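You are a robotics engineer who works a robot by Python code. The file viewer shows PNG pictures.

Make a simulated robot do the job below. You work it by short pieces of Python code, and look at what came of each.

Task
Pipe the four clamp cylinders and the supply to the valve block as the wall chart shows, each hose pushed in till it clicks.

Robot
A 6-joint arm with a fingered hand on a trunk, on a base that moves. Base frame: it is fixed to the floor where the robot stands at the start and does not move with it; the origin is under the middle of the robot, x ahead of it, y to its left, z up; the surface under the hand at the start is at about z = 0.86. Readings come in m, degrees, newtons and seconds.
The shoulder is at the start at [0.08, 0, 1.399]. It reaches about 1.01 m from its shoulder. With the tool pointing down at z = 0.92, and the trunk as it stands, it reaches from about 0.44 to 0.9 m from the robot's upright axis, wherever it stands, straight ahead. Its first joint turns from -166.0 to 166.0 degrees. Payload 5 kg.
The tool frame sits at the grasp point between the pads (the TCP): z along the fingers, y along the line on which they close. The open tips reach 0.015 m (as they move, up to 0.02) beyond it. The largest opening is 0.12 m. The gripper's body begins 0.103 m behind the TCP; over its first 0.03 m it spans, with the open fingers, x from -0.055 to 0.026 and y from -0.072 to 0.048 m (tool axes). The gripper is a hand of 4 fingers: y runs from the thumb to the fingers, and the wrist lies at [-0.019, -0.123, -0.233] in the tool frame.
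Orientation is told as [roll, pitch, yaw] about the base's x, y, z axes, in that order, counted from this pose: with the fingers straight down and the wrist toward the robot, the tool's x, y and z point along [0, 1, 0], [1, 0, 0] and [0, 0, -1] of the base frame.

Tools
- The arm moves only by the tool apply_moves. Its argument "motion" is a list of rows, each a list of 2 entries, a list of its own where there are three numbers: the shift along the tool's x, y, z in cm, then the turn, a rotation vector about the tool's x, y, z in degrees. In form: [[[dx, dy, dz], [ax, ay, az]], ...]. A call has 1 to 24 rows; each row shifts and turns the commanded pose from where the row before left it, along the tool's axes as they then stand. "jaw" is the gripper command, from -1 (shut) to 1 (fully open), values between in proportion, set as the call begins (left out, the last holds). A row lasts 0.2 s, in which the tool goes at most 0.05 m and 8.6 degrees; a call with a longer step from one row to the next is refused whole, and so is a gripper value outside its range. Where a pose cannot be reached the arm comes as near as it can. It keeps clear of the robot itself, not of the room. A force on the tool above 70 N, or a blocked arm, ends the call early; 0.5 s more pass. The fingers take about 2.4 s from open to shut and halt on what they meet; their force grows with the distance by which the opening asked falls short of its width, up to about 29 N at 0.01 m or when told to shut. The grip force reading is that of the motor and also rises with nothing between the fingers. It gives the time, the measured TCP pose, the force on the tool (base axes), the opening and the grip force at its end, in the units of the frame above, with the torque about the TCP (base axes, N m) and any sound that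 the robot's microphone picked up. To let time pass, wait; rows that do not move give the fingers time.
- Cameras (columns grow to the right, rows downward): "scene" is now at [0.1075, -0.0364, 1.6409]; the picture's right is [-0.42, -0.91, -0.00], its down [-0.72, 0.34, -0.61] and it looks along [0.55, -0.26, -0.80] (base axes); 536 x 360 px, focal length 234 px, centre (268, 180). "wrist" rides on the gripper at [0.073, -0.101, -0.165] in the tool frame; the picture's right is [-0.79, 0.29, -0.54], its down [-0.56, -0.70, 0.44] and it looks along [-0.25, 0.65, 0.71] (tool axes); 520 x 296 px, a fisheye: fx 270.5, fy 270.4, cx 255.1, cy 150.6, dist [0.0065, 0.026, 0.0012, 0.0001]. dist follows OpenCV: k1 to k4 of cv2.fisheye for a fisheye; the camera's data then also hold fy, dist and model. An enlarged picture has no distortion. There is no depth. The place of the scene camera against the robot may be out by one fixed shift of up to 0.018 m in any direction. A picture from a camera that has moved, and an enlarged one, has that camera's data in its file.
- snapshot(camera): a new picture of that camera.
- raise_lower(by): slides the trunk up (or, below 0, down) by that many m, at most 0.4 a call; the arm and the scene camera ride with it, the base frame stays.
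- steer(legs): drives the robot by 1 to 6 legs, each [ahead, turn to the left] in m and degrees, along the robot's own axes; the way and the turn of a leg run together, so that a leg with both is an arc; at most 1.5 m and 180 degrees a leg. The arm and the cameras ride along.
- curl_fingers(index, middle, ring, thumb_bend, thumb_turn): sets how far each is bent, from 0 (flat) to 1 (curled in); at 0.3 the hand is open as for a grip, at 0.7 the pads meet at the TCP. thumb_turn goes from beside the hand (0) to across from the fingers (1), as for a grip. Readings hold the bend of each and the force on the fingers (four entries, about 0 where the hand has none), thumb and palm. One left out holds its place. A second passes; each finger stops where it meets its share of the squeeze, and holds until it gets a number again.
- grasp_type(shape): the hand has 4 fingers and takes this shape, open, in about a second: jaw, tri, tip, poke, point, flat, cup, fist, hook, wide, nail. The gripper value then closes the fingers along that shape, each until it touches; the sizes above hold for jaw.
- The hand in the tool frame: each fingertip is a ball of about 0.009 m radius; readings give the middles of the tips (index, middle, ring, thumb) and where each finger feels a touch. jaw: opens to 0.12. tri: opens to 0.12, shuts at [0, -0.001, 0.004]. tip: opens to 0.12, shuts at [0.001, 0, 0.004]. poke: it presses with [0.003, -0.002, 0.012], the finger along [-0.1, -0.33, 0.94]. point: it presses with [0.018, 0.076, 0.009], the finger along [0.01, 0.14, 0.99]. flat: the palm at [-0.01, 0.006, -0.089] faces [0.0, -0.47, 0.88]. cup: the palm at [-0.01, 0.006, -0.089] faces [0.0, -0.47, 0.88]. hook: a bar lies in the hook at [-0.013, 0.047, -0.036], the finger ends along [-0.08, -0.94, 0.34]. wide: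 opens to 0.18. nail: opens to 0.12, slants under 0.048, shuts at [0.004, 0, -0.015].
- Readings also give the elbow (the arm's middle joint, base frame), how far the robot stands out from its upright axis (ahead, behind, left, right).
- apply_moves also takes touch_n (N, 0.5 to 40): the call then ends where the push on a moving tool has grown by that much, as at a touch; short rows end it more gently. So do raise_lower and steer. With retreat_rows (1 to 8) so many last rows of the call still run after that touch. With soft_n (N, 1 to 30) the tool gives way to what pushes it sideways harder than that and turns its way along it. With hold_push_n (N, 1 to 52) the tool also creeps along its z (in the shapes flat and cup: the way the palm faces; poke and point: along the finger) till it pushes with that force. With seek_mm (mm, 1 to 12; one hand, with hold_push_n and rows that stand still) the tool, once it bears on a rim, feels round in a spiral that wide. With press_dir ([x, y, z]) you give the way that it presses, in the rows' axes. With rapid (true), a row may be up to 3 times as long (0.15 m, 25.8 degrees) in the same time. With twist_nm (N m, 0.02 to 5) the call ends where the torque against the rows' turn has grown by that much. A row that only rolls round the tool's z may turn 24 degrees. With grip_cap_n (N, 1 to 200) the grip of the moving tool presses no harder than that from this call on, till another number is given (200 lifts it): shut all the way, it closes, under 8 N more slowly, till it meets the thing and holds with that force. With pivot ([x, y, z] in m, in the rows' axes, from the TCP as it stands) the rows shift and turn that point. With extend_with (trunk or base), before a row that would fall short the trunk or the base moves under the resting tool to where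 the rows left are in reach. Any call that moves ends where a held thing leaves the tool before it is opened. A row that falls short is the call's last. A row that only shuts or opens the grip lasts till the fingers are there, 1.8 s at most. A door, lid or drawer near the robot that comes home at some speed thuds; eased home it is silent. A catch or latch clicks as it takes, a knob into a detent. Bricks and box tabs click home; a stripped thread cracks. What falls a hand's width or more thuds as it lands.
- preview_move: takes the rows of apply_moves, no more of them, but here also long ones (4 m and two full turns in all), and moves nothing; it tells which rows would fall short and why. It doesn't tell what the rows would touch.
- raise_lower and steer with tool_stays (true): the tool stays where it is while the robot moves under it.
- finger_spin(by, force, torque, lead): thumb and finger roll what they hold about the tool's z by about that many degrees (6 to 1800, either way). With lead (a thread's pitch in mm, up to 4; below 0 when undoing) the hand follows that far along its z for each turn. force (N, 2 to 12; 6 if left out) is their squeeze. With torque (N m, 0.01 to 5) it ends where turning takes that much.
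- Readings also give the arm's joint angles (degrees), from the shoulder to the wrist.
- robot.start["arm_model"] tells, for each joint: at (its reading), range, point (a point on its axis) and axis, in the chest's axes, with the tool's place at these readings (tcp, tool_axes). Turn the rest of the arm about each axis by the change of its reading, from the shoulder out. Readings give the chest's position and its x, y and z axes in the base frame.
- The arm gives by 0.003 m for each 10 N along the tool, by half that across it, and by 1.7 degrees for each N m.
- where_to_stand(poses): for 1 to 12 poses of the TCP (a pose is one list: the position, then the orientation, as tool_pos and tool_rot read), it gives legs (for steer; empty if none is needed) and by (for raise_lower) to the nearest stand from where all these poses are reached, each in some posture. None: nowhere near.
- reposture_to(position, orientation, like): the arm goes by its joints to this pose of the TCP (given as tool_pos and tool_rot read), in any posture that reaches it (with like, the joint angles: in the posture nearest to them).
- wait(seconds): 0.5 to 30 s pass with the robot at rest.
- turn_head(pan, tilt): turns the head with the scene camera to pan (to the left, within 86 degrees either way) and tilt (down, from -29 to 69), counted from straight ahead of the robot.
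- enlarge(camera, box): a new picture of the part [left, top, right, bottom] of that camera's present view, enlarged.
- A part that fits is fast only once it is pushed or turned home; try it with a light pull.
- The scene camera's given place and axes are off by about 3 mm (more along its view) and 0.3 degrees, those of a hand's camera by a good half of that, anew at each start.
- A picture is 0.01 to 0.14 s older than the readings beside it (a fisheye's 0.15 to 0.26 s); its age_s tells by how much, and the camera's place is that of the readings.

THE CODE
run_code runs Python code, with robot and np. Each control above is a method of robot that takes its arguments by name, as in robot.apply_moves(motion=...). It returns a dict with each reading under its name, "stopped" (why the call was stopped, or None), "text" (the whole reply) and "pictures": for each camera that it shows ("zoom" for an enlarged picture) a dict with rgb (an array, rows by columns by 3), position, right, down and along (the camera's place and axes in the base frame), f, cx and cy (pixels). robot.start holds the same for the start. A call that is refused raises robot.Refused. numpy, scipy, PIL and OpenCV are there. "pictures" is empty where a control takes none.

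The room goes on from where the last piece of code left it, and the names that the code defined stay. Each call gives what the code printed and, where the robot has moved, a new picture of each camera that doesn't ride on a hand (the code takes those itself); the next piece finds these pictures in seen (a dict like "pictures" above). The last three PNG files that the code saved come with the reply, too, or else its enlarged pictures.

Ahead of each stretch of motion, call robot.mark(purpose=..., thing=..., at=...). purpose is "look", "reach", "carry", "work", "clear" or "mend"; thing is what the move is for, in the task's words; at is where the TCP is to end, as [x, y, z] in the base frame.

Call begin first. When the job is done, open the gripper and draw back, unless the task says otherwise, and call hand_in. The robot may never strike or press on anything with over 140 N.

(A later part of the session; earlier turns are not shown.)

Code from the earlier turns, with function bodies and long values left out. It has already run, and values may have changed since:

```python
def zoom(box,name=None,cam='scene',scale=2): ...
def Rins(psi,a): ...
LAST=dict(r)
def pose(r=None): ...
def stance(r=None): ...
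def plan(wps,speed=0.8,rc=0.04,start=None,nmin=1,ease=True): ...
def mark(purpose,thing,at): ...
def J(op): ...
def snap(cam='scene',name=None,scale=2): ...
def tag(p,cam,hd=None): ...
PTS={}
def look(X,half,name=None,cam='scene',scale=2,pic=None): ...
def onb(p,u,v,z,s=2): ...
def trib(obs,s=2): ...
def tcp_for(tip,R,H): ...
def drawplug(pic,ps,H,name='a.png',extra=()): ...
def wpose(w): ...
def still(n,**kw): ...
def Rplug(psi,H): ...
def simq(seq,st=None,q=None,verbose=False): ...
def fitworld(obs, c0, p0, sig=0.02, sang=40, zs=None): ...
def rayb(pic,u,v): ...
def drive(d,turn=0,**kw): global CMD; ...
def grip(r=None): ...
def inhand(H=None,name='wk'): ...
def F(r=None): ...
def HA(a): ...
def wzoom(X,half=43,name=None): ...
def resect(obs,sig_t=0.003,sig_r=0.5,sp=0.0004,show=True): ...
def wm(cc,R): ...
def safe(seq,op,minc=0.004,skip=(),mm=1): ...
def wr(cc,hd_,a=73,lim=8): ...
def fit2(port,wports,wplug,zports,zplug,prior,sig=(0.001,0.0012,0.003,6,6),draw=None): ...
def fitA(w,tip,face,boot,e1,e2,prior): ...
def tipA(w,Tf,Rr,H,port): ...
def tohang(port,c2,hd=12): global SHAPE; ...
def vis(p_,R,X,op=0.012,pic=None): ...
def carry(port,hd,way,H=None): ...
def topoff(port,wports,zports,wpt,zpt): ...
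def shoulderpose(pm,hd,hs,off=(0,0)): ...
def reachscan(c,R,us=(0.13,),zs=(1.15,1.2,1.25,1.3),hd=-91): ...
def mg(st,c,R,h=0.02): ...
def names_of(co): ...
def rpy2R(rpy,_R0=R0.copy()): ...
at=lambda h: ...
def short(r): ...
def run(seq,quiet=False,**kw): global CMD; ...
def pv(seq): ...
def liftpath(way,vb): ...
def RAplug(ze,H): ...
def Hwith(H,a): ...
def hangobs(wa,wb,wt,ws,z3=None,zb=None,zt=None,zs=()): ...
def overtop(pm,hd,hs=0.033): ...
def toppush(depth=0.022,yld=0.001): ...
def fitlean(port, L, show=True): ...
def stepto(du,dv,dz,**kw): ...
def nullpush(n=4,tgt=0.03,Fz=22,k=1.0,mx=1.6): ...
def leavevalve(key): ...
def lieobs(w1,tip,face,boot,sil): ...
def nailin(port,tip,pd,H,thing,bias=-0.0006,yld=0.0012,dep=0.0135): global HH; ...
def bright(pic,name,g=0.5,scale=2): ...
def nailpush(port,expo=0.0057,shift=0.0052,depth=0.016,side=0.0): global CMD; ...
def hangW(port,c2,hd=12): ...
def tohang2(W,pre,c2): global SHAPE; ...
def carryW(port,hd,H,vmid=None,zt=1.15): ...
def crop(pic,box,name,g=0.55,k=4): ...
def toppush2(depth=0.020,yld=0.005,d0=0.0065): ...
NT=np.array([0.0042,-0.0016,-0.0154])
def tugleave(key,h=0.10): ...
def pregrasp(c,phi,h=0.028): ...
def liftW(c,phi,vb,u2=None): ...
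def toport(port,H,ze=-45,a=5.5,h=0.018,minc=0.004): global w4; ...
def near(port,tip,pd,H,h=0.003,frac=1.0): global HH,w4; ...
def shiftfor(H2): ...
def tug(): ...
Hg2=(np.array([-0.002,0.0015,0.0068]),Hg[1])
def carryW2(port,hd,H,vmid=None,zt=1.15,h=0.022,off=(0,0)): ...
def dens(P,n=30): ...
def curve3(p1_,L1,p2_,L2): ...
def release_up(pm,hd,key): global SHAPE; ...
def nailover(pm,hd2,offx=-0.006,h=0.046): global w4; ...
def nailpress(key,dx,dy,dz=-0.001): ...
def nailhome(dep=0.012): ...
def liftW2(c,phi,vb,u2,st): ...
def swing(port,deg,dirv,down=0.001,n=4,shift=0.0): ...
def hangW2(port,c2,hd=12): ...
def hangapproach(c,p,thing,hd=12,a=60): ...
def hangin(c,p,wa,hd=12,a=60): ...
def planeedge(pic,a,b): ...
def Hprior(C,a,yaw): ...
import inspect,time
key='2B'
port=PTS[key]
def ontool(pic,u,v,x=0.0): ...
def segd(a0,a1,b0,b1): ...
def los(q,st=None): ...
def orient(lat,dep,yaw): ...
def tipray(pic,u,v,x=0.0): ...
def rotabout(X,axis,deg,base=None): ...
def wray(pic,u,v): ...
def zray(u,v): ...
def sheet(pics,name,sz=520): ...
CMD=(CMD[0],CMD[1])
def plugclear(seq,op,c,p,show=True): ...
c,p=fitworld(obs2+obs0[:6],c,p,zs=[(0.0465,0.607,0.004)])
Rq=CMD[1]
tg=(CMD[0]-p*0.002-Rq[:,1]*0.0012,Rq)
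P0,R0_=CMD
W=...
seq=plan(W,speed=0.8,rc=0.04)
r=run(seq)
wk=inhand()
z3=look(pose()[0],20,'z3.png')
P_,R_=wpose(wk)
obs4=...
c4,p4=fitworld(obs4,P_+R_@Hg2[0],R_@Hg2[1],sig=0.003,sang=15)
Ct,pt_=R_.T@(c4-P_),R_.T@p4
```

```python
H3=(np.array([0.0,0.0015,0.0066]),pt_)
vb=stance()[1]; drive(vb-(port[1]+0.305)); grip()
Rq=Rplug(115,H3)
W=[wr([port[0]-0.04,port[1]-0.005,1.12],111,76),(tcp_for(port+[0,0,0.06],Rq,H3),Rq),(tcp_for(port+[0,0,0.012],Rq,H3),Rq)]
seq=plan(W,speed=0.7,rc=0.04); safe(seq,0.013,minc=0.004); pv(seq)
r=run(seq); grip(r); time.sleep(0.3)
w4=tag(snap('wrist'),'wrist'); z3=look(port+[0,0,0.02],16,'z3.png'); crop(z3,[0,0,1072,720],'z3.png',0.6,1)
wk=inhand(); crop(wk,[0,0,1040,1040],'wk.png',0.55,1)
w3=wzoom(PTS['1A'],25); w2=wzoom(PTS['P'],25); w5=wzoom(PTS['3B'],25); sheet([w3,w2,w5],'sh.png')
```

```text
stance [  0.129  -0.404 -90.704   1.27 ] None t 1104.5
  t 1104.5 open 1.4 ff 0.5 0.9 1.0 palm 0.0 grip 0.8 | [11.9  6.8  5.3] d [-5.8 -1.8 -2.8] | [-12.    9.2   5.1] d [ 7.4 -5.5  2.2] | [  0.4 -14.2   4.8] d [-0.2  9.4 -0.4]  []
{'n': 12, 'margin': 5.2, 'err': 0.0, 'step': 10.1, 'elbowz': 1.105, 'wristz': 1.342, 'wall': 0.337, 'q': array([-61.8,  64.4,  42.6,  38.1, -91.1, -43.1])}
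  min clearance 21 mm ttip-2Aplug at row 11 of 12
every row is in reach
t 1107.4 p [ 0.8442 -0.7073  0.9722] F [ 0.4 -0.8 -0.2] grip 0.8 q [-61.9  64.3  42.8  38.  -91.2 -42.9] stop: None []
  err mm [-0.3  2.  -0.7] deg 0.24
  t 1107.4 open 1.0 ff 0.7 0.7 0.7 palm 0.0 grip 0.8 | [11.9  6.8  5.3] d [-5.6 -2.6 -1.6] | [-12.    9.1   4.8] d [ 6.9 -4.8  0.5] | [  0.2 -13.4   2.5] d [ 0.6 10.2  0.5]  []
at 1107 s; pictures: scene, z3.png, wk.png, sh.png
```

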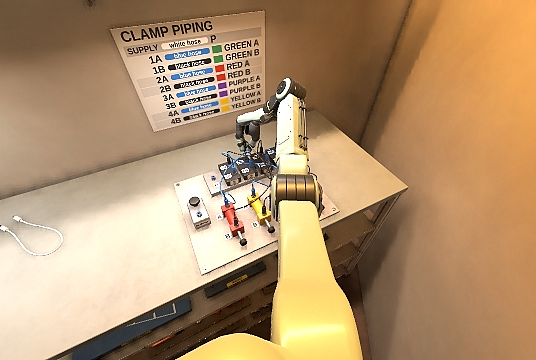

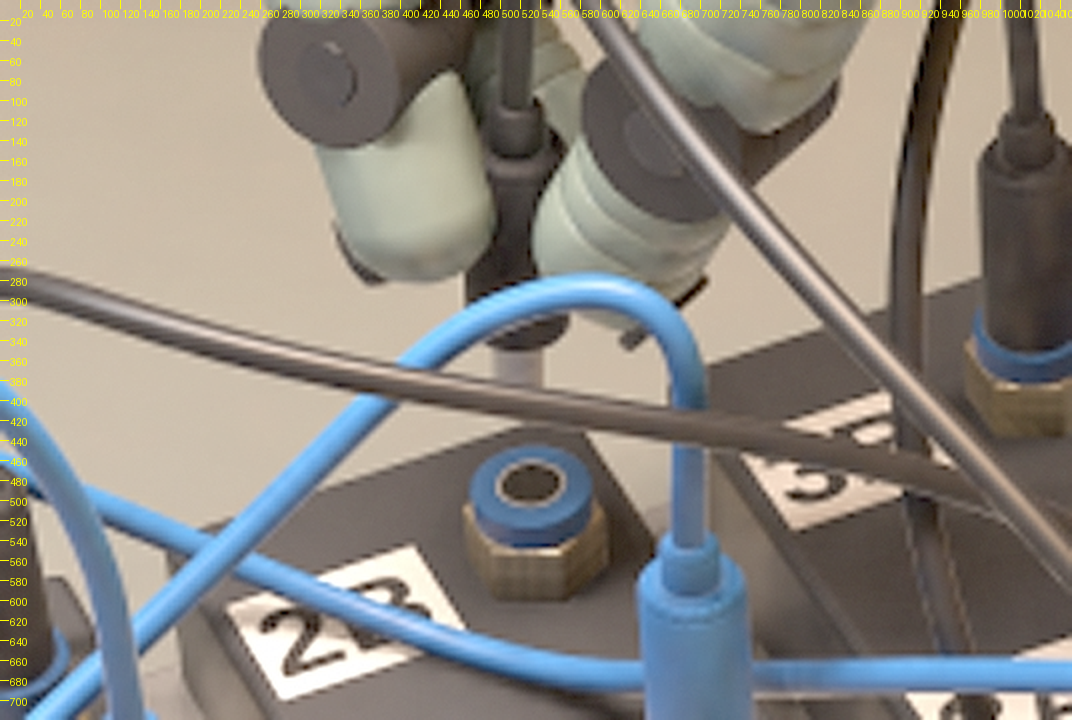

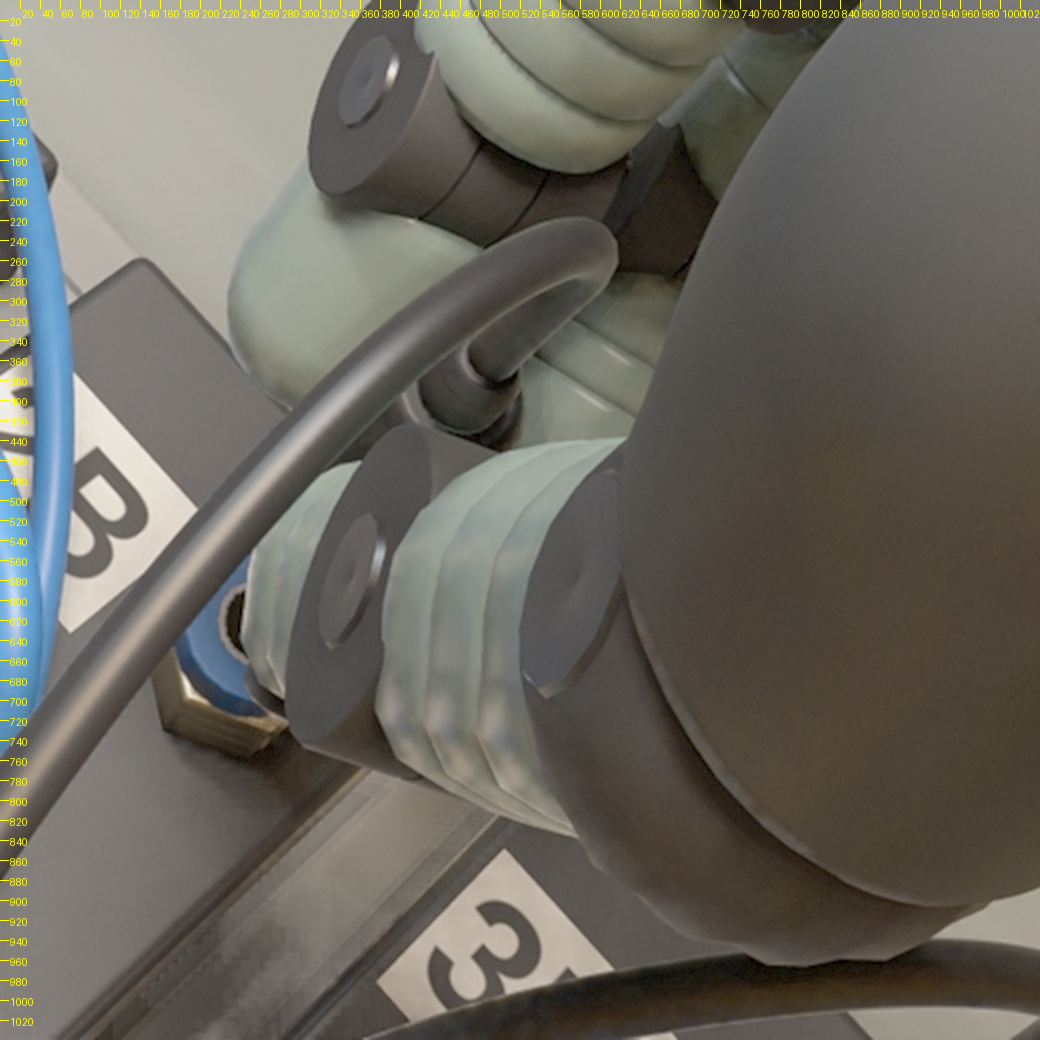

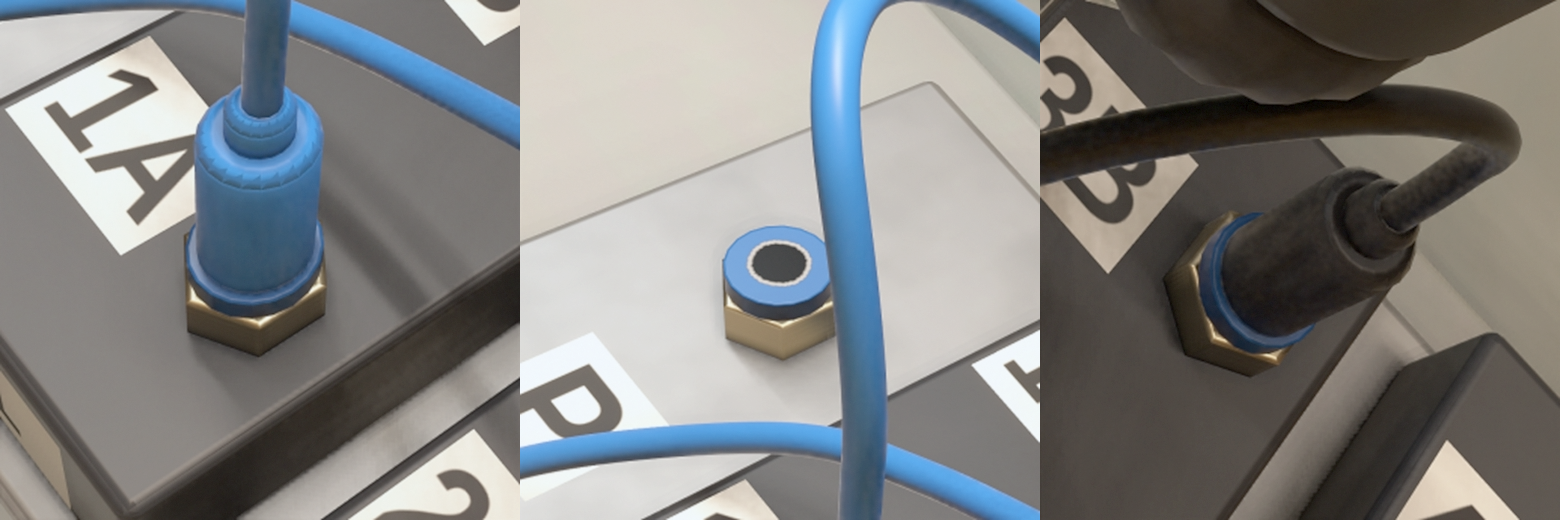

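```python
wports=[(w3,'1A',512,500),(w3,'1Atop',526,210),(w2,'P',518,526),(w5,'3B',452,562),(w5,'3Btop',720,420),(wk,'2B',259,625)]
zports=[(z3,'2B',531,482),(z3,'2Atop',689,545),(z3,'3Btop',1027,122),(z3,'3B',1033,318)]
wpl=[(wk,'pt',490,362,0.0),(wk,'sil',521,422,0.0061)]
zpl=[(z3,'pt',515,107,0.0),(z3,'sil',465,272,0.0061),(z3,'sil',569,322,0.0061),(z3,'sil',494,372,0.00285),(z3,'sil',542,372,0.00285),(z3,'pt',517,316,0.032)]
H,tip,pd=fit2(port,wports,wpl,zports,zpl,H3,sig=(0.001,0.0012,0.003,4,6),draw=z3)
```

```text
cam shift mm [-0.2 -1.2  1.3] sd [1.2 1.1 0.7] rot deg [-0.23 -0.32 -0.03] res [0.5 0.3 0.1 0.3 0.3 0.4]
cam shift mm [ 0.5 -0.7  0.8] sd [1.6 1.5 1.7] rot deg [0.01 0.1  0.  ] res [0.5 0.6 0.5 0.6]
C [0.0007 0.0016 0.0078] a 77.0 yaw 1.8 maxres 1.7 tip-port [ 1.2  0.2 11.7] sd [1.2 0.5 0.7] dir [ 0.048   0.0379 -0.9981]
at 1107 s; pictures: zko.png
```

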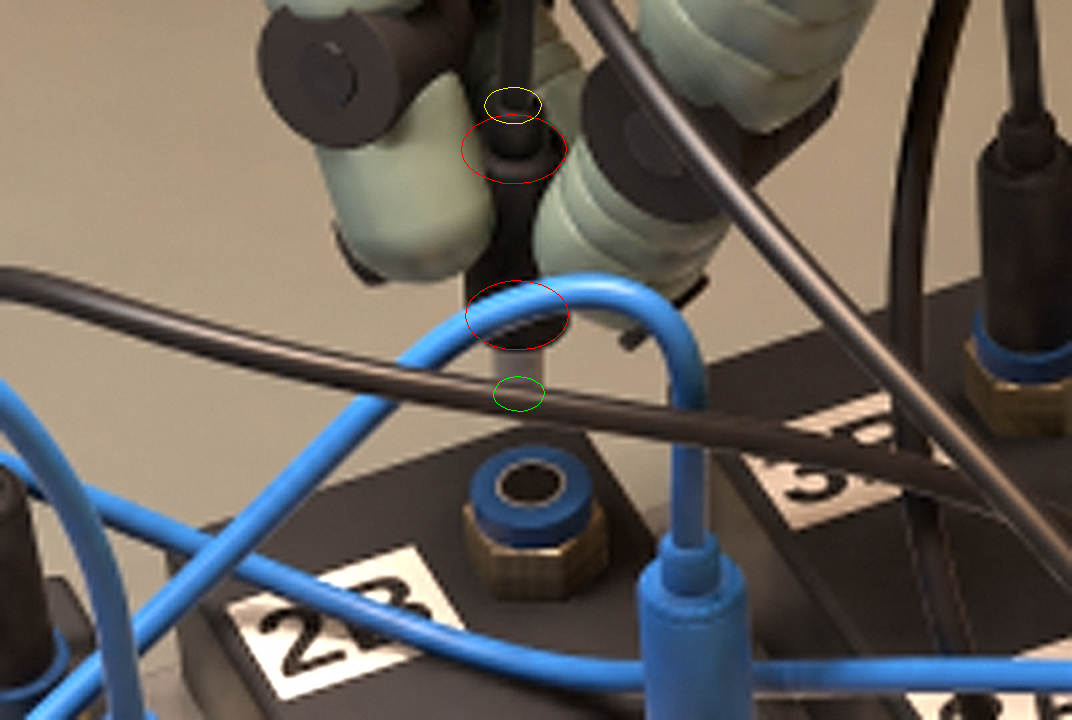

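```python
r=near(port,tip-[0.0004,0,0],pd,H,h=0.003,frac=0.8)
z3=look(port+[0,0,0.02],16,'z3.png'); crop(z3,[380,130,700,610],'z3.png',0.6,2)
wk=inhand(); crop(wk,[0,0,1040,1040],'wk.png',0.55,1)
w3=wzoom(PTS['1A'],25); w2=wzoom(PTS['P'],25); w5=wzoom(PTS['3B'],25); sheet([w3,w2,w5],'sh.png')
```

```text
{'n': 2, 'margin': 24.0, 'err': 0.0, 'step': 1.6, 'elbowz': 1.131, 'wristz': 1.19, 'wall': 0.342, 'q': array([-62.7,  65.4,  40.1,  35.4, -90.7, -43.2])}
  min clearance 21 mm mtip-2Bfit at row 1 of 2
t 1108.1 p [ 0.8454 -0.7085  0.9643] F [ 0.4  0.6 -0.5] grip 1.0 q [-62.7  65.1  40.7  35.5 -90.9 -43.1] stop: None []
  err mm [ 0.3 -0.  -0.1] deg 0.11
  t 1108.1 open 1.0 ff 0.6 0.7 0.8 palm 0.0 grip 1.0 | [11.9  6.8  5.3] d [-5.4 -2.7 -1.2] | [-12.    9.1   4.8] d [ 7.3 -5.   1.2] | [  0.2 -13.4   2.5] d [1.2 9.3 0.3]  []
at 1108 s; pictures: scene, z3.png, wk.png, sh.png
```

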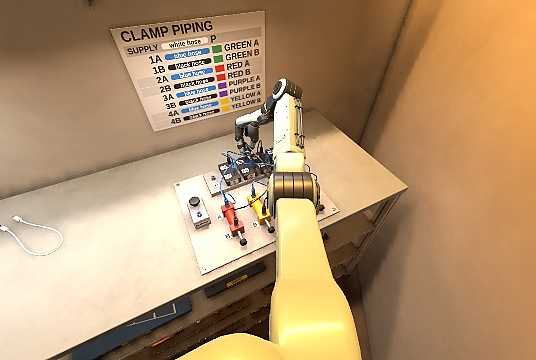

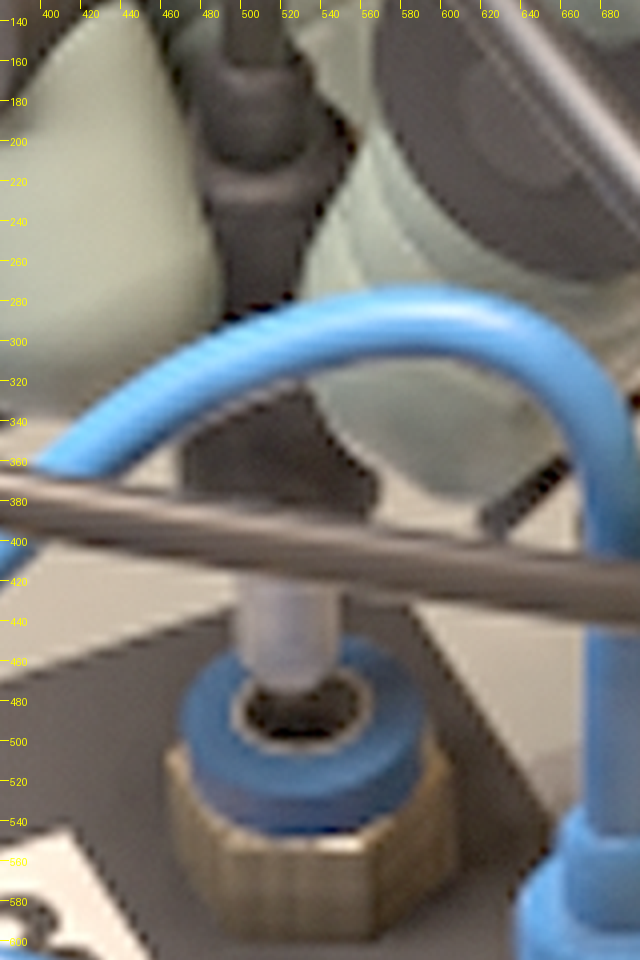

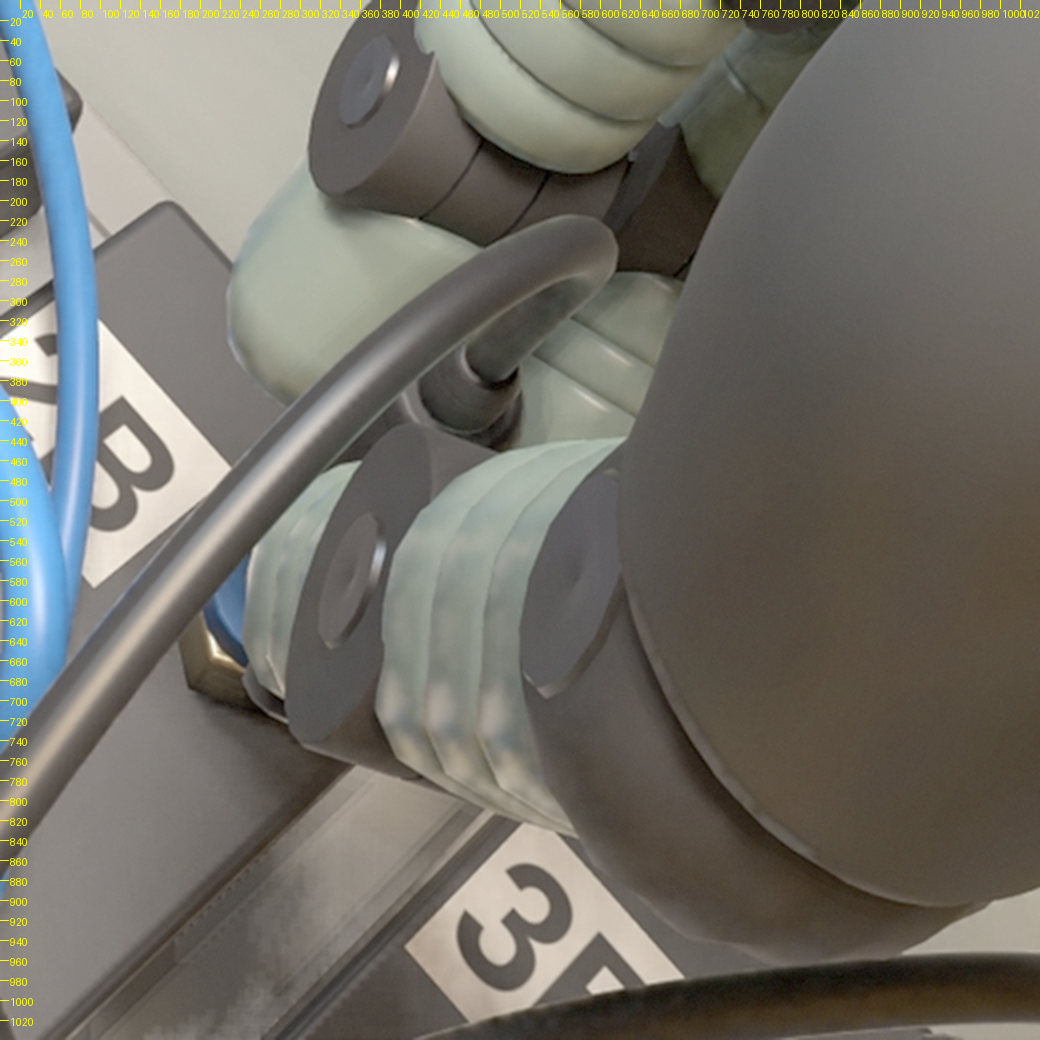

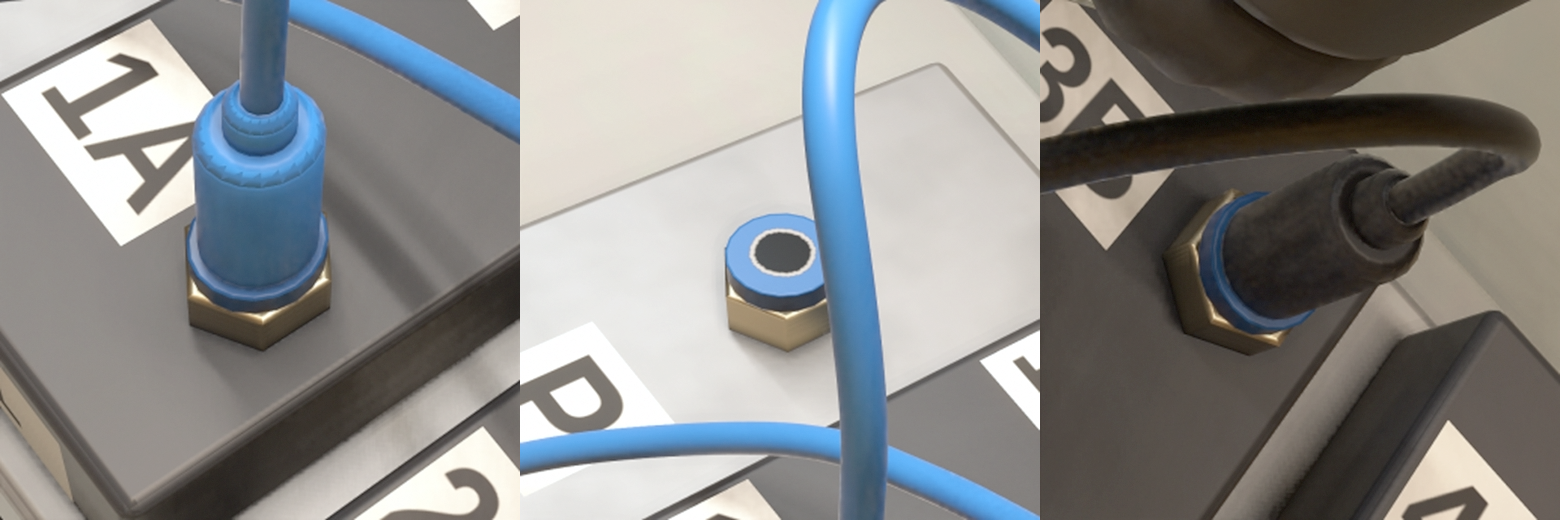

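```python
wports=[(w3,'1A',518,490),(w3,'1Atop',526,202),(w2,'P',526,502),(w5,'3B',448,520),(w5,'3Btop',740,402)]
zports=[(z3,'2B',531,482),(z3,'2Atop',689,545),(z3,'3Btop',1027,122),(z3,'3B',1033,318)]
wpl=[(wk,'pt',490,362,0.0),(wk,'sil',521,422,0.0061)]
zpl=[(z3,'pt',508,163,0.0),(z3,'sil',468,360,0.0061),(z3,'sil',570,374,0.0061),(z3,'sil',499,440,0.00285),(z3,'sil',549,440,0.00285),(z3,'pt',524,459,0.0465)]
H,tip,pd=fit2(port,wports,wpl,zports,zpl,H,sig=(0.001,0.0012,0.003,4,6))
off=onb(z3,531,482,port[2])-port
for h in (0.002,0.003,0.004): print(h,np.round((onb(z3,524,459,port[2]+h)-off-port)*1000,1))
```

```text
cam shift mm [-1.3 -0.7  0.6] sd [1.2 1.1 0.7] rot deg [-0.37 -0.37 -0.02] res [0.6 0.4 0.2 0.6 0.5]
cam shift mm [ 0.5 -0.7  0.9] sd [1.6 1.5 1.7] rot deg [0.  0.1 0. ] res [0.5 0.6 0.5 0.6]
C [0.0008 0.0016 0.0077] a 76.7 yaw 2.5 maxres 1.6 tip-port [1.  0.2 3.5] sd [1.  0.4 0.8] dir [ 0.0271  0.0077 -0.9996]
0.002 [ 2.  -0.1  2. ]
0.003 [1.  0.3 3. ]
0.004 [-0.1  0.7  4. ]
at 1108 s; pictures: none, as the robot has not moved
```

```python
p0_=CMD[0].copy(); Rq=CMD[1]; sh=np.array([-0.0005,-0.0004,0])
seq=[(p0_+sh+[0,0,-d_],Rq) for d_ in (0.0005,0.0025,0.0045,0.0065,0.0085,0.0085)]
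mark('work','free end of the black hose into 2B',seq[-1][0])
pa=pose()[0]; r=run(seq,touch_n=5); grip(r); print(np.round((pose()[0]-pa)*1000,1)); time.sleep(0.3)
z3=look(port+[0,0,0.02],16,'z3.png'); crop(z3,[380,130,700,610],'z3.png',0.6,2)
wk=inhand(); crop(wk,[0,0,1040,1040],'wk.png',0.55,1)
```

```text
t 1109.7 p [ 0.8431 -0.7093  0.9577] F [ 0.5 -0.5  1.2] grip 0.7 q [-62.6  64.8  40.2  35.5 -90.2 -43.7] stop: None []
  err mm [-1.5 -0.4  1.8] deg 0.11
  t 1109.7 open 1.3 ff 0.7 1.0 0.9 palm 0.0 grip 0.7 | [11.9  6.8  5.3] d [-5.4 -2.7 -1.3] | [-12.    9.1   4.8] d [ 7.2 -4.8  2.9] | [ -0.2 -12.8   3.2] d [1.6 8.7 0.9]  []
[-2.3 -0.8 -6.6]
at 1110 s; pictures: scene, z3.png, wk.png
```

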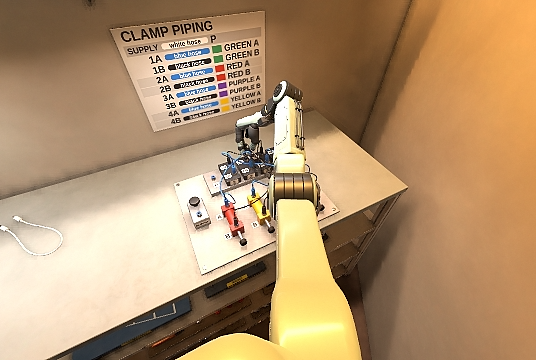

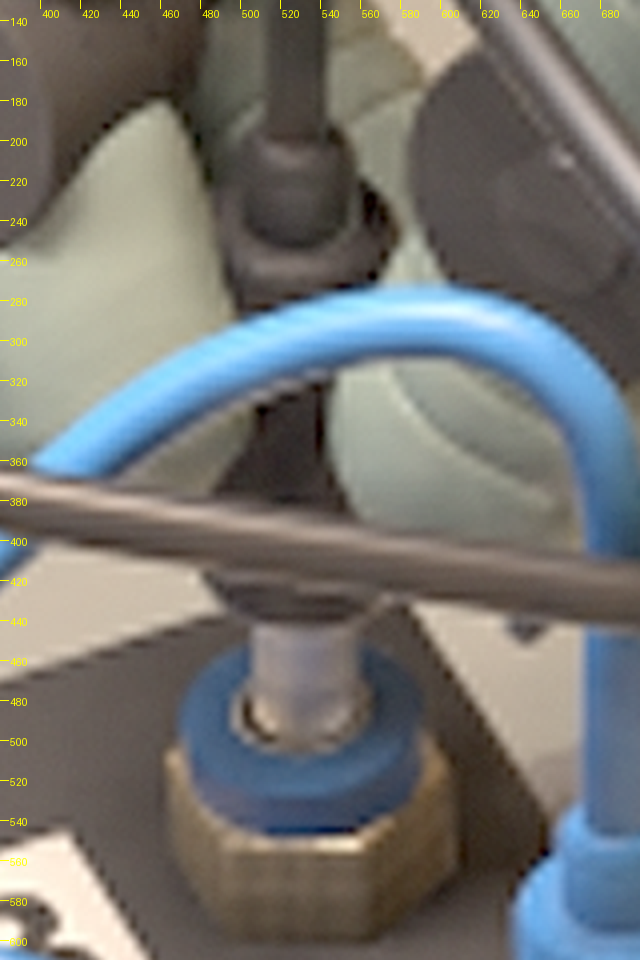

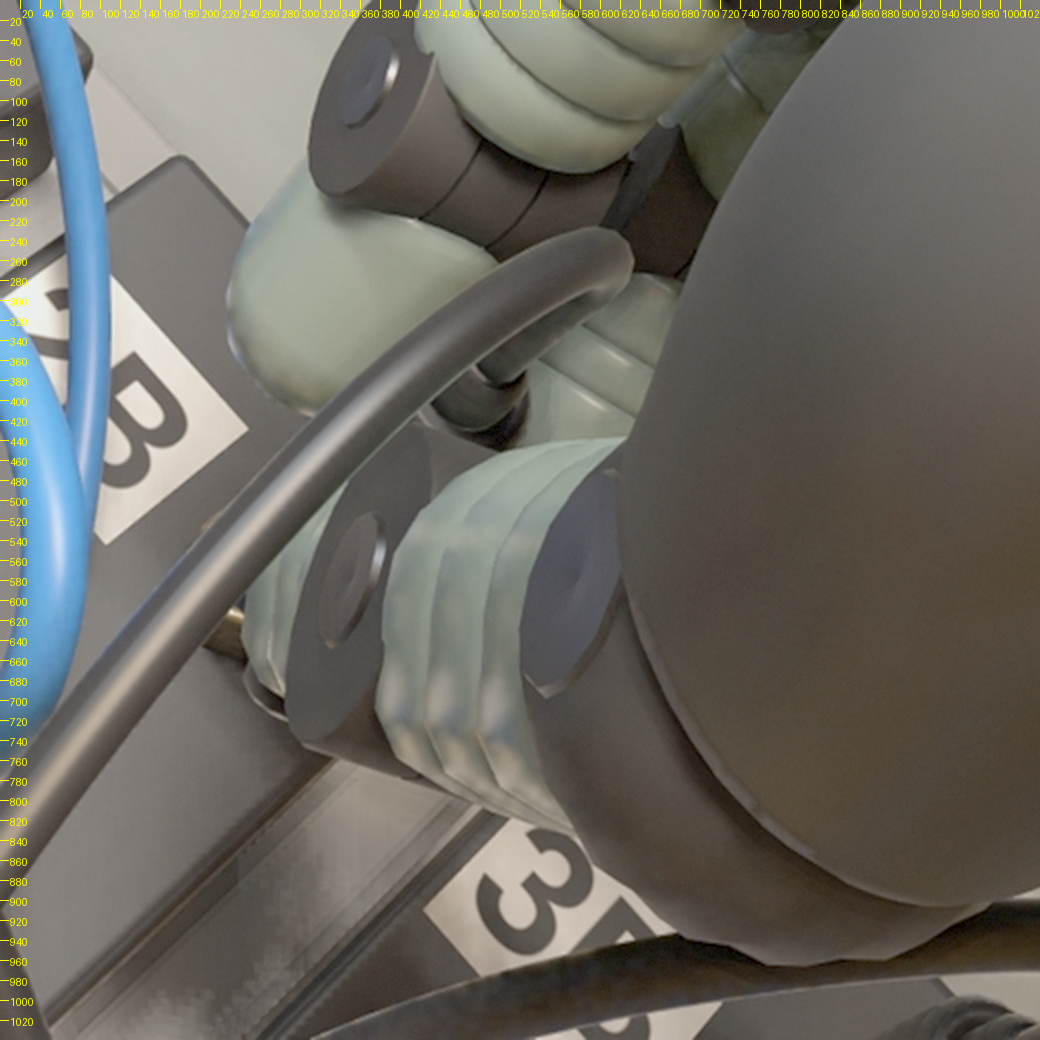

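```python
p0_=CMD[0].copy(); Rq=CMD[1]
seq=[(p0_+[0,0,-d_],Rq) for d_ in (0,0,0,0.0015,0.003,0.0045,0.006,0.0075)]
pa=pose()[0]; r=run(seq,jaw=-1,grip_cap_n=8,touch_n=7); grip(r); print(F(r),np.round((pose()[0]-pa)*1000,1))
r=still(2,jaw=J(0.005)); grip(r); print(F(r)); time.sleep(0.2)
z3=look(port+[0,0,0.02],16,'z3.png'); crop(z3,[380,130,700,610],'z3.png',0.6,2)
wk=inhand(); crop(wk,[0,0,1040,1040],'wk.png',0.55,1)
```

```text
t 1111.7 p [ 0.8453 -0.7101  0.9528] F [ 2.1 -0.7  5.8] grip 8.2 q [-62.5  64.6  39.6  35.6 -89.4 -44.2] stop: None []
  err mm [ 0.7 -1.3  4.4] deg 0.43
  t 1111.7 open 0.3 ff 5.1 7.4 8.2 palm 0.1 grip 8.2 | [12.3  5.8  5.2] d [-3.7 -1.8 -2. ] | [-11.    8.5   5. ] d [ 5.  -4.1  7.2] | [  1.6 -10.2   2.7] d [-0.3  6.1  0.5]  []
[ 2.1 -0.7  5.8] [ 2.2 -0.8 -4.9]
  t 1113.1 open 2.8 ff 0.7 0.0 0.4 palm 0.0 grip 0.0 | [12.3  7.3  4.8] d [-5.1 -1.5  0.2] | [-10.7   9.6   4.6] | [ -0.1 -13.3   3.2]  []
[-0.5  0.4  1.1]
at 1113 s; pictures: scene, z3.png, wk.png
```

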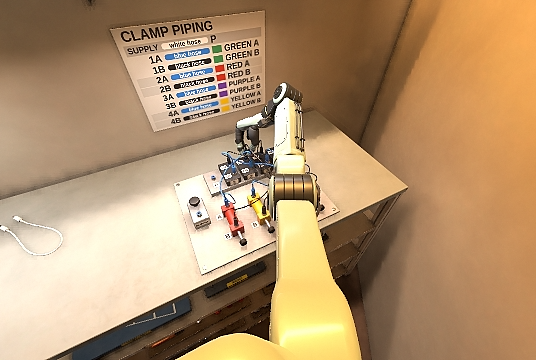

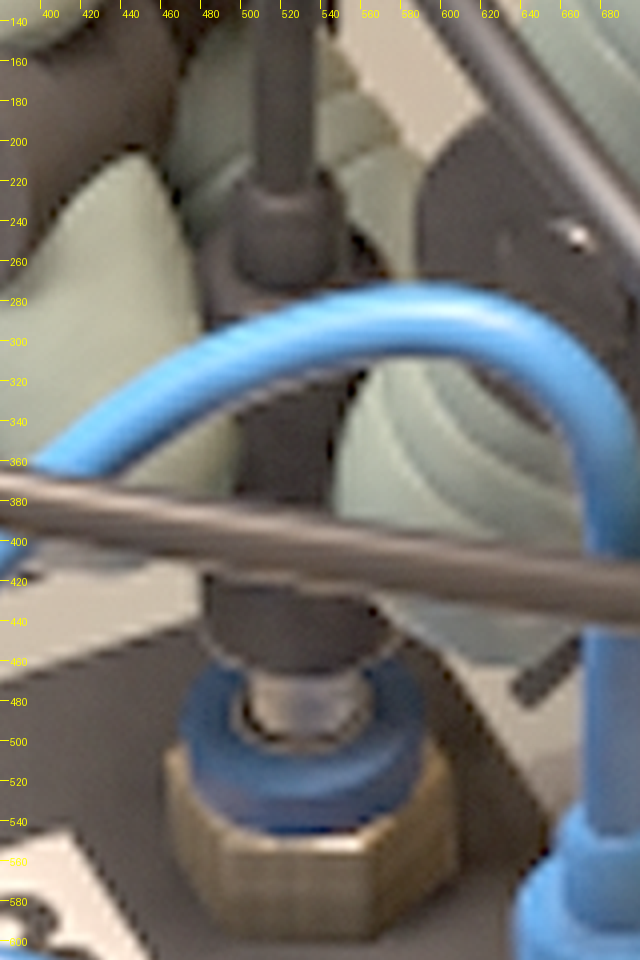

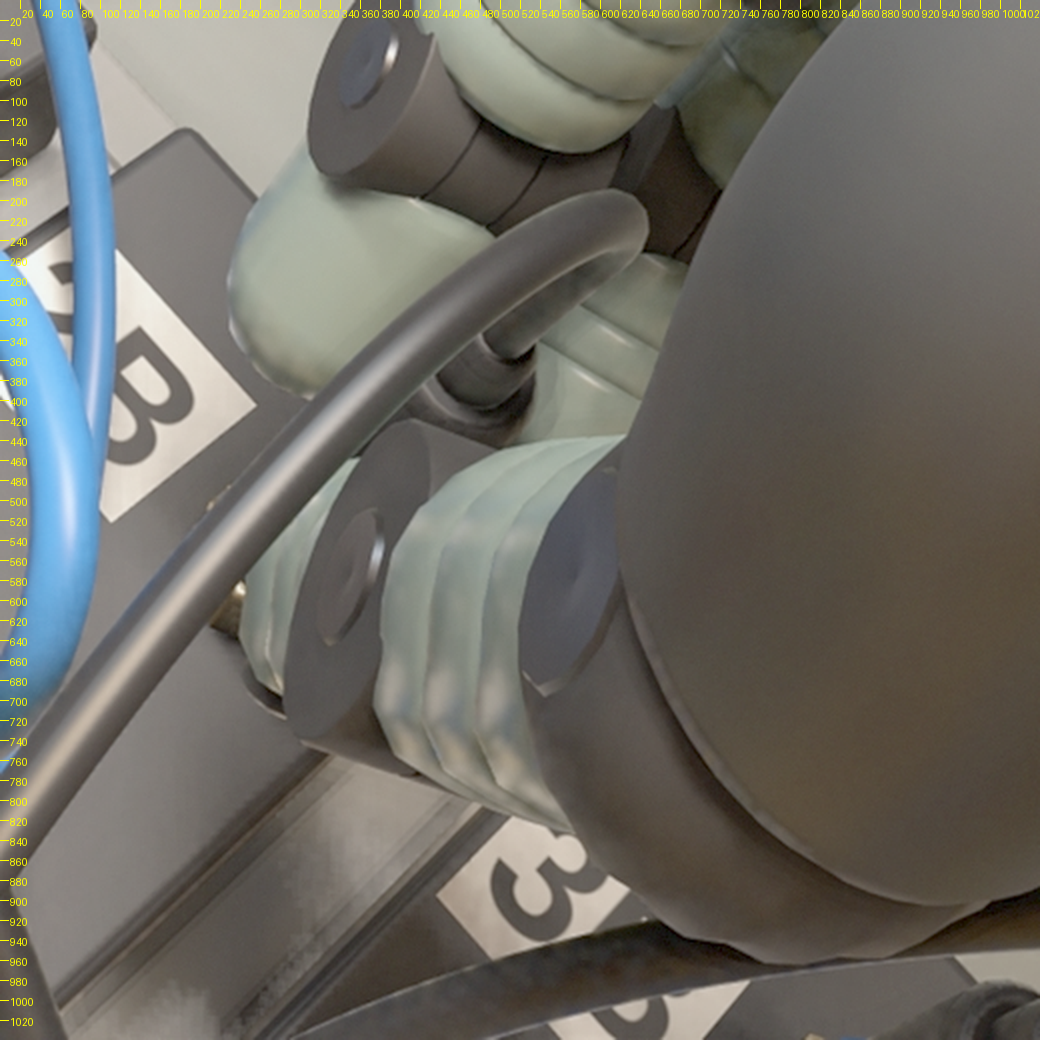

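```python
Tw,_=resect(wports); pm=port-(Tw(port)-port); P_,R_=pose(); cc=P_+R_@H[0]; print(pm,cc)
pm[:2]=(pm[:2]+cc[:2])/2
R=Rins(135,88); print(simq(plan([(pm+[0,0,0.105],Rins(115,88)),(pm+[0,0,0.03]-R@NT,R)],speed=0.5)))
release_up(pm,115,key)
z5=look(port+[-0.03,0,0.04],30,'z5.png'); w4=tag(snap('wrist','w4.png'),'wrist')
```

```text
cam shift mm [-1.3 -0.7  0.6] sd [1.2 1.1 0.7] rot deg [-0.37 -0.37 -0.02] res [0.6 0.4 0.2 0.6 0.5]
[ 0.8453 -0.705   0.9249] [ 0.8454 -0.7071  0.9453]
{'n': 9, 'margin': 19.1, 'err': 0.0, 'step': 6.8, 'elbowz': 1.114, 'wristz': 1.244, 'wall': 0.328, 'q': array([-63.9,  67.2,  33.4,  35.5, -89.3, -67.9])}
  t 1114.1 open 24.1 ff 0.0 0.0 0.0 palm 0.1 grip 0.1 | [10.5 21.   4.7] | [-10.7  21.    4.7] | [  0.1 -23.2   4.2]  []
{'n': 6, 'margin': 18.1, 'err': 0.0, 'step': 6.9, 'elbowz': 1.114, 'wristz': 1.262, 'wall': 0.342, 'q': array([-64.8,  62.3,  59.8,  29.3, -96.9, -40.1])}
  min clearance 16 mm ttip-2Aplug at row 0 of 6
at 1117 s; pictures: scene, z5.png, w4.png
```

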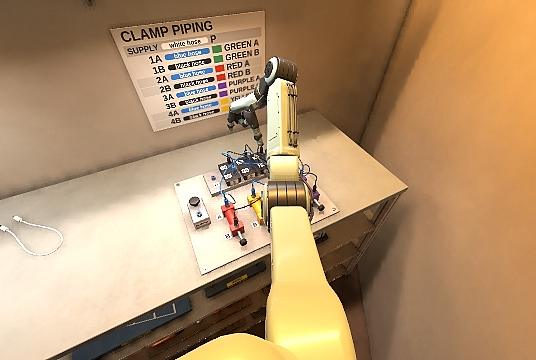

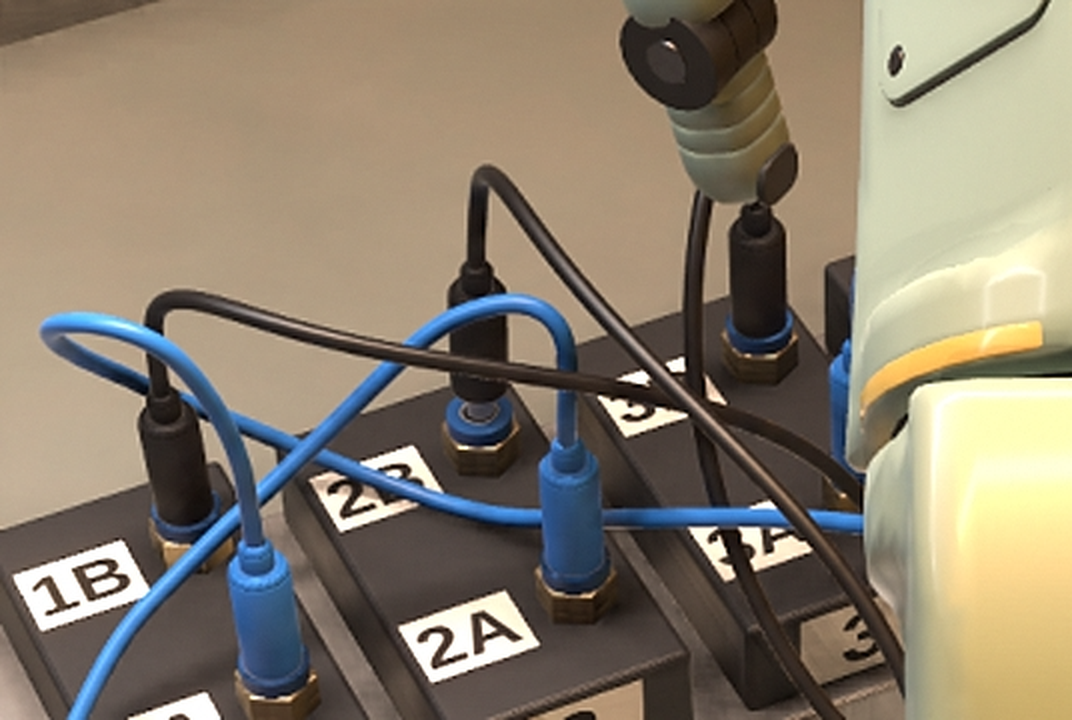

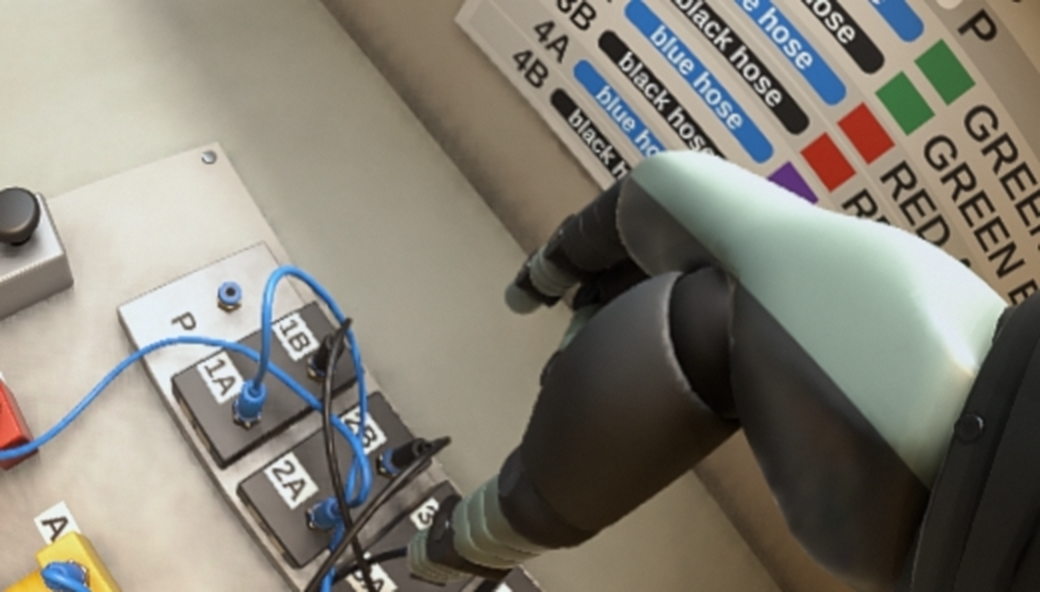

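```python
curve3(z5,[(520,205),(570,268),(640,345),(720,425)],w4,[(447,440),(425,460),(395,488),(365,520),(335,558),(312,590)])
for h in (0.05,0.06,0.07): print(h,[np.round((onb(z5,*q,port[2]+h)-port)*1000) for q in ((520,205),(570,268),(640,345))],[np.round((onb(w4,*q,port[2]+h)-port)*1000) for q in ((425,460),(395,488),(365,520))])
```

```text
(520, 205) [array([-28.,  -2.,  77.])]
(570, 268) [array([-48.,  -3.,  75.])]
(640, 345) [array([-71.,  -8.,  71.])]
(720, 425) []
0.05 [array([  3., -13.,  50.]), array([-20., -14.,  50.]), array([-48., -17.,  50.])] [array([-11.,  -3.,  50.]), array([-32.,  -4.,  50.]), array([-52.,  -7.,  50.])]
0.06 [array([-9., -9., 60.]), array([-31., -10.,  60.]), array([-59., -13.,  60.])] [array([-16.,  -2.,  60.]), array([-36.,  -3.,  60.]), array([-55.,  -6.,  60.])]
0.07 [array([-20.,  -4.,  70.]), array([-43.,  -5.,  70.]), array([-70.,  -8.,  70.])] [array([-21.,  -2.,  70.]), array([-40.,  -3.,  70.]), array([-58.,  -5.,  70.])]
at 1117 s; pictures: none, as the robot has not moved
```

```python
R=nailover(pm,135,-0.007)
wk=tag(zoom([215,150,305,240],'wk.png',cam='wrist'),'wrist'); crop(wk,[0,0,1040,1040],'wk.png',0.55,1)
z3=look(port+[0,0,0.03],16,'z3.png'); crop(z3,[0,0,1072,720],'z3.png',0.6,1)
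```

```text
{'n': 12, 'margin': 18.0, 'err': 0.0, 'step': 6.3, 'elbowz': 1.123, 'wristz': 1.262, 'wall': 0.324, 'q': array([-63.9,  67.7,  35.1,  35.5, -91. , -66.7])}
  min clearance 24 mm ttip-2Aplug at row 10 of 12
every row is in reach
t 1119.4 p [ 0.8481 -0.709   0.9565] F [ 0.2 -0.1 -0.2] grip 0.0 q [-63.8  67.1  36.4  35.4 -91.5 -66.3] stop: None []
  err mm [-1.  -1.5  1.1] deg 0.45
  t 1119.4 open 24.1 ff 0.0 0.0 0.1 palm 0.0 grip 0.0 | [  3.9  20.5 -15.5] | [  2.9 -22.6 -16.4]  []
at 1119 s; pictures: scene, wk.png, z3.png
```

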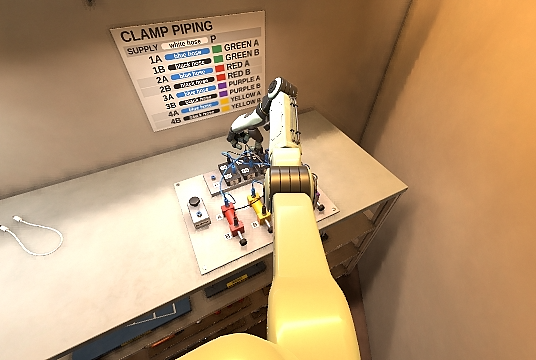

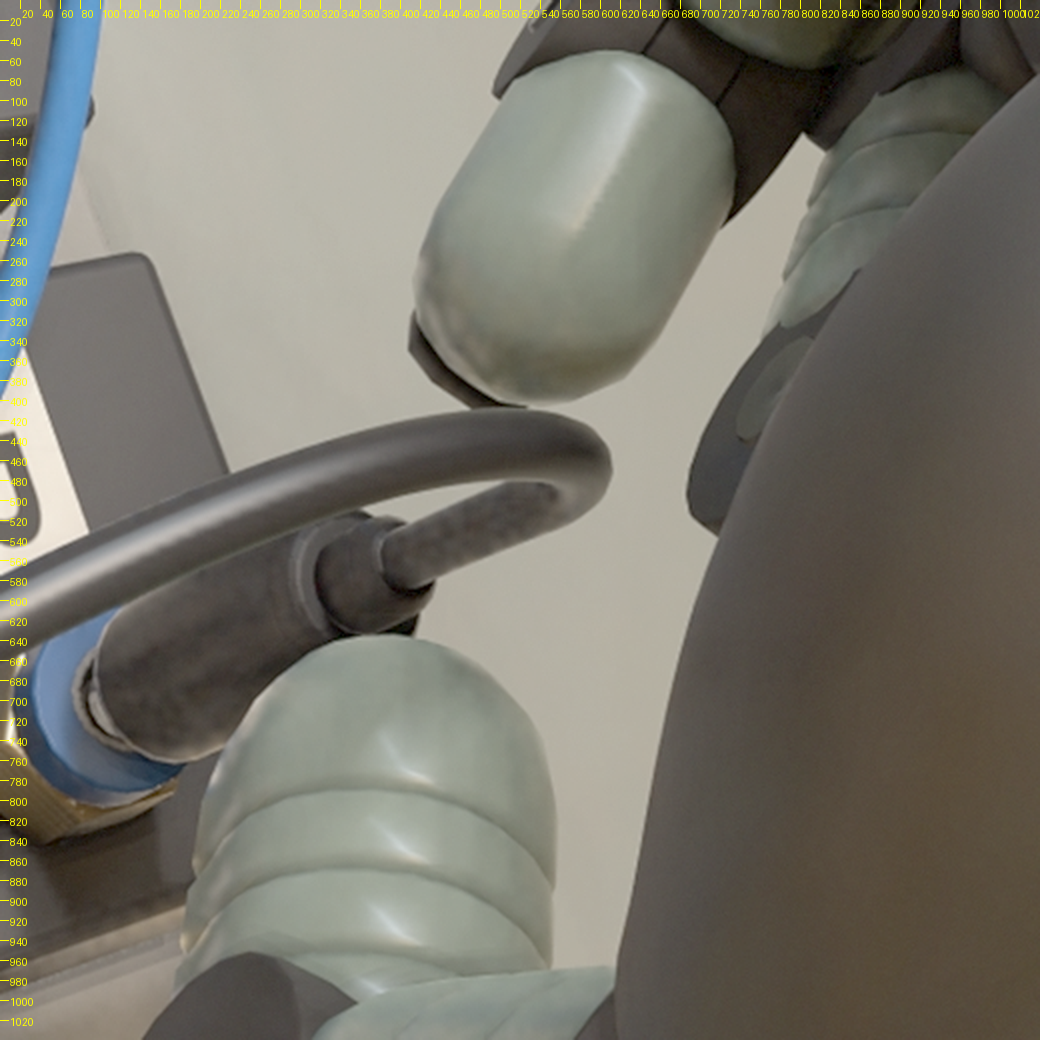

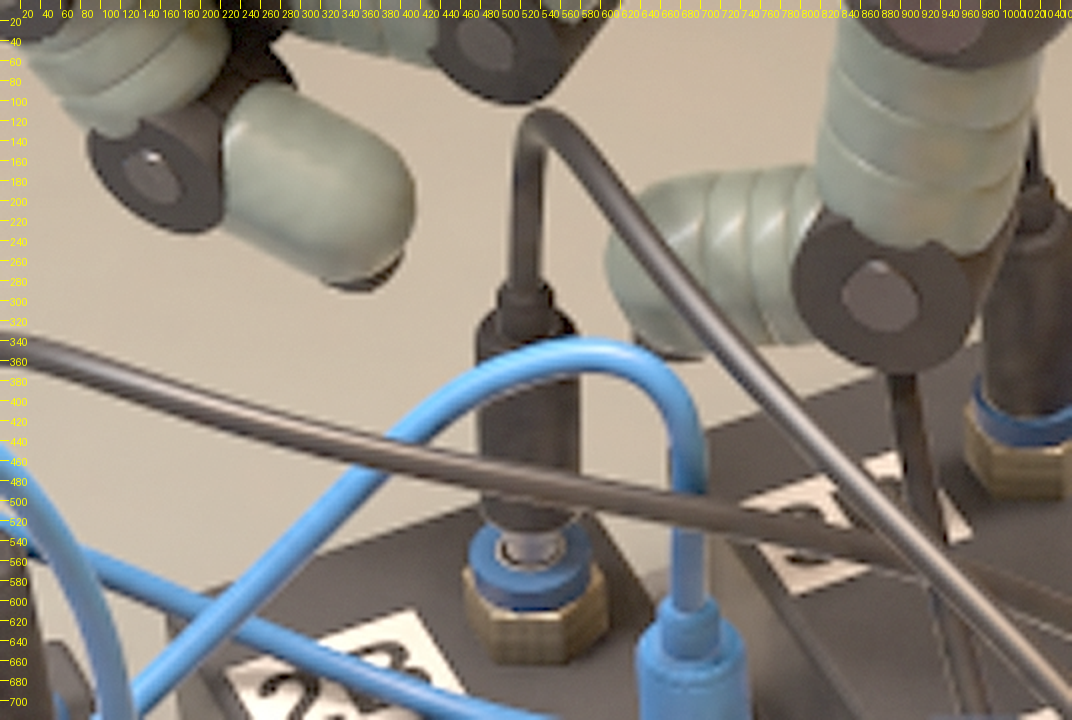

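```python
P_,R_=wpose(wk)
X1=onb(wk,405,562,pm[2]+0.0395); X2,e=trib([(wk,405,562),(z3,526,291)])
a1=R_.T@(X1-P_); a2=R_.T@(X2-P_); print(np.round(a1*1000,1),np.round(a2*1000,1),e,np.round((X2-port)*1000,1))
# scene: plug top relative to the two finger tips
Pp,Rp=pose(); ft=np.array(LAST['fingertips'])
for nm,q,t in (('index',(345,215),ft[0]),('thumb',(675,265),ft[3])):
    o,d=rayb(z3,*q); X=P_+R_@t; print(nm,np.round(R_.T@((o+d*((X-o)@d))-X)*1000,1))
X3=onb(z3,526,291,port[2]+0.0395); print(np.round(R_.T@(X3-P_)*1000,1), np.round((onb(z3,531,547,port[2])-port)*1000,1))
```

```text
[ 3.4 -0.9 -7.6] [ 3.9 -1.1 -9.2] [0.0008 0.0008] [-1.1 -1.7 40. ]
index [ 0.4  1.  -0.1]
thumb [ 0.4  3.5 -1.4]
[ 2.7  0.  -8.8] [1.4 0.3 0. ]
at 1119 s; pictures: none, as the robot has not moved
```

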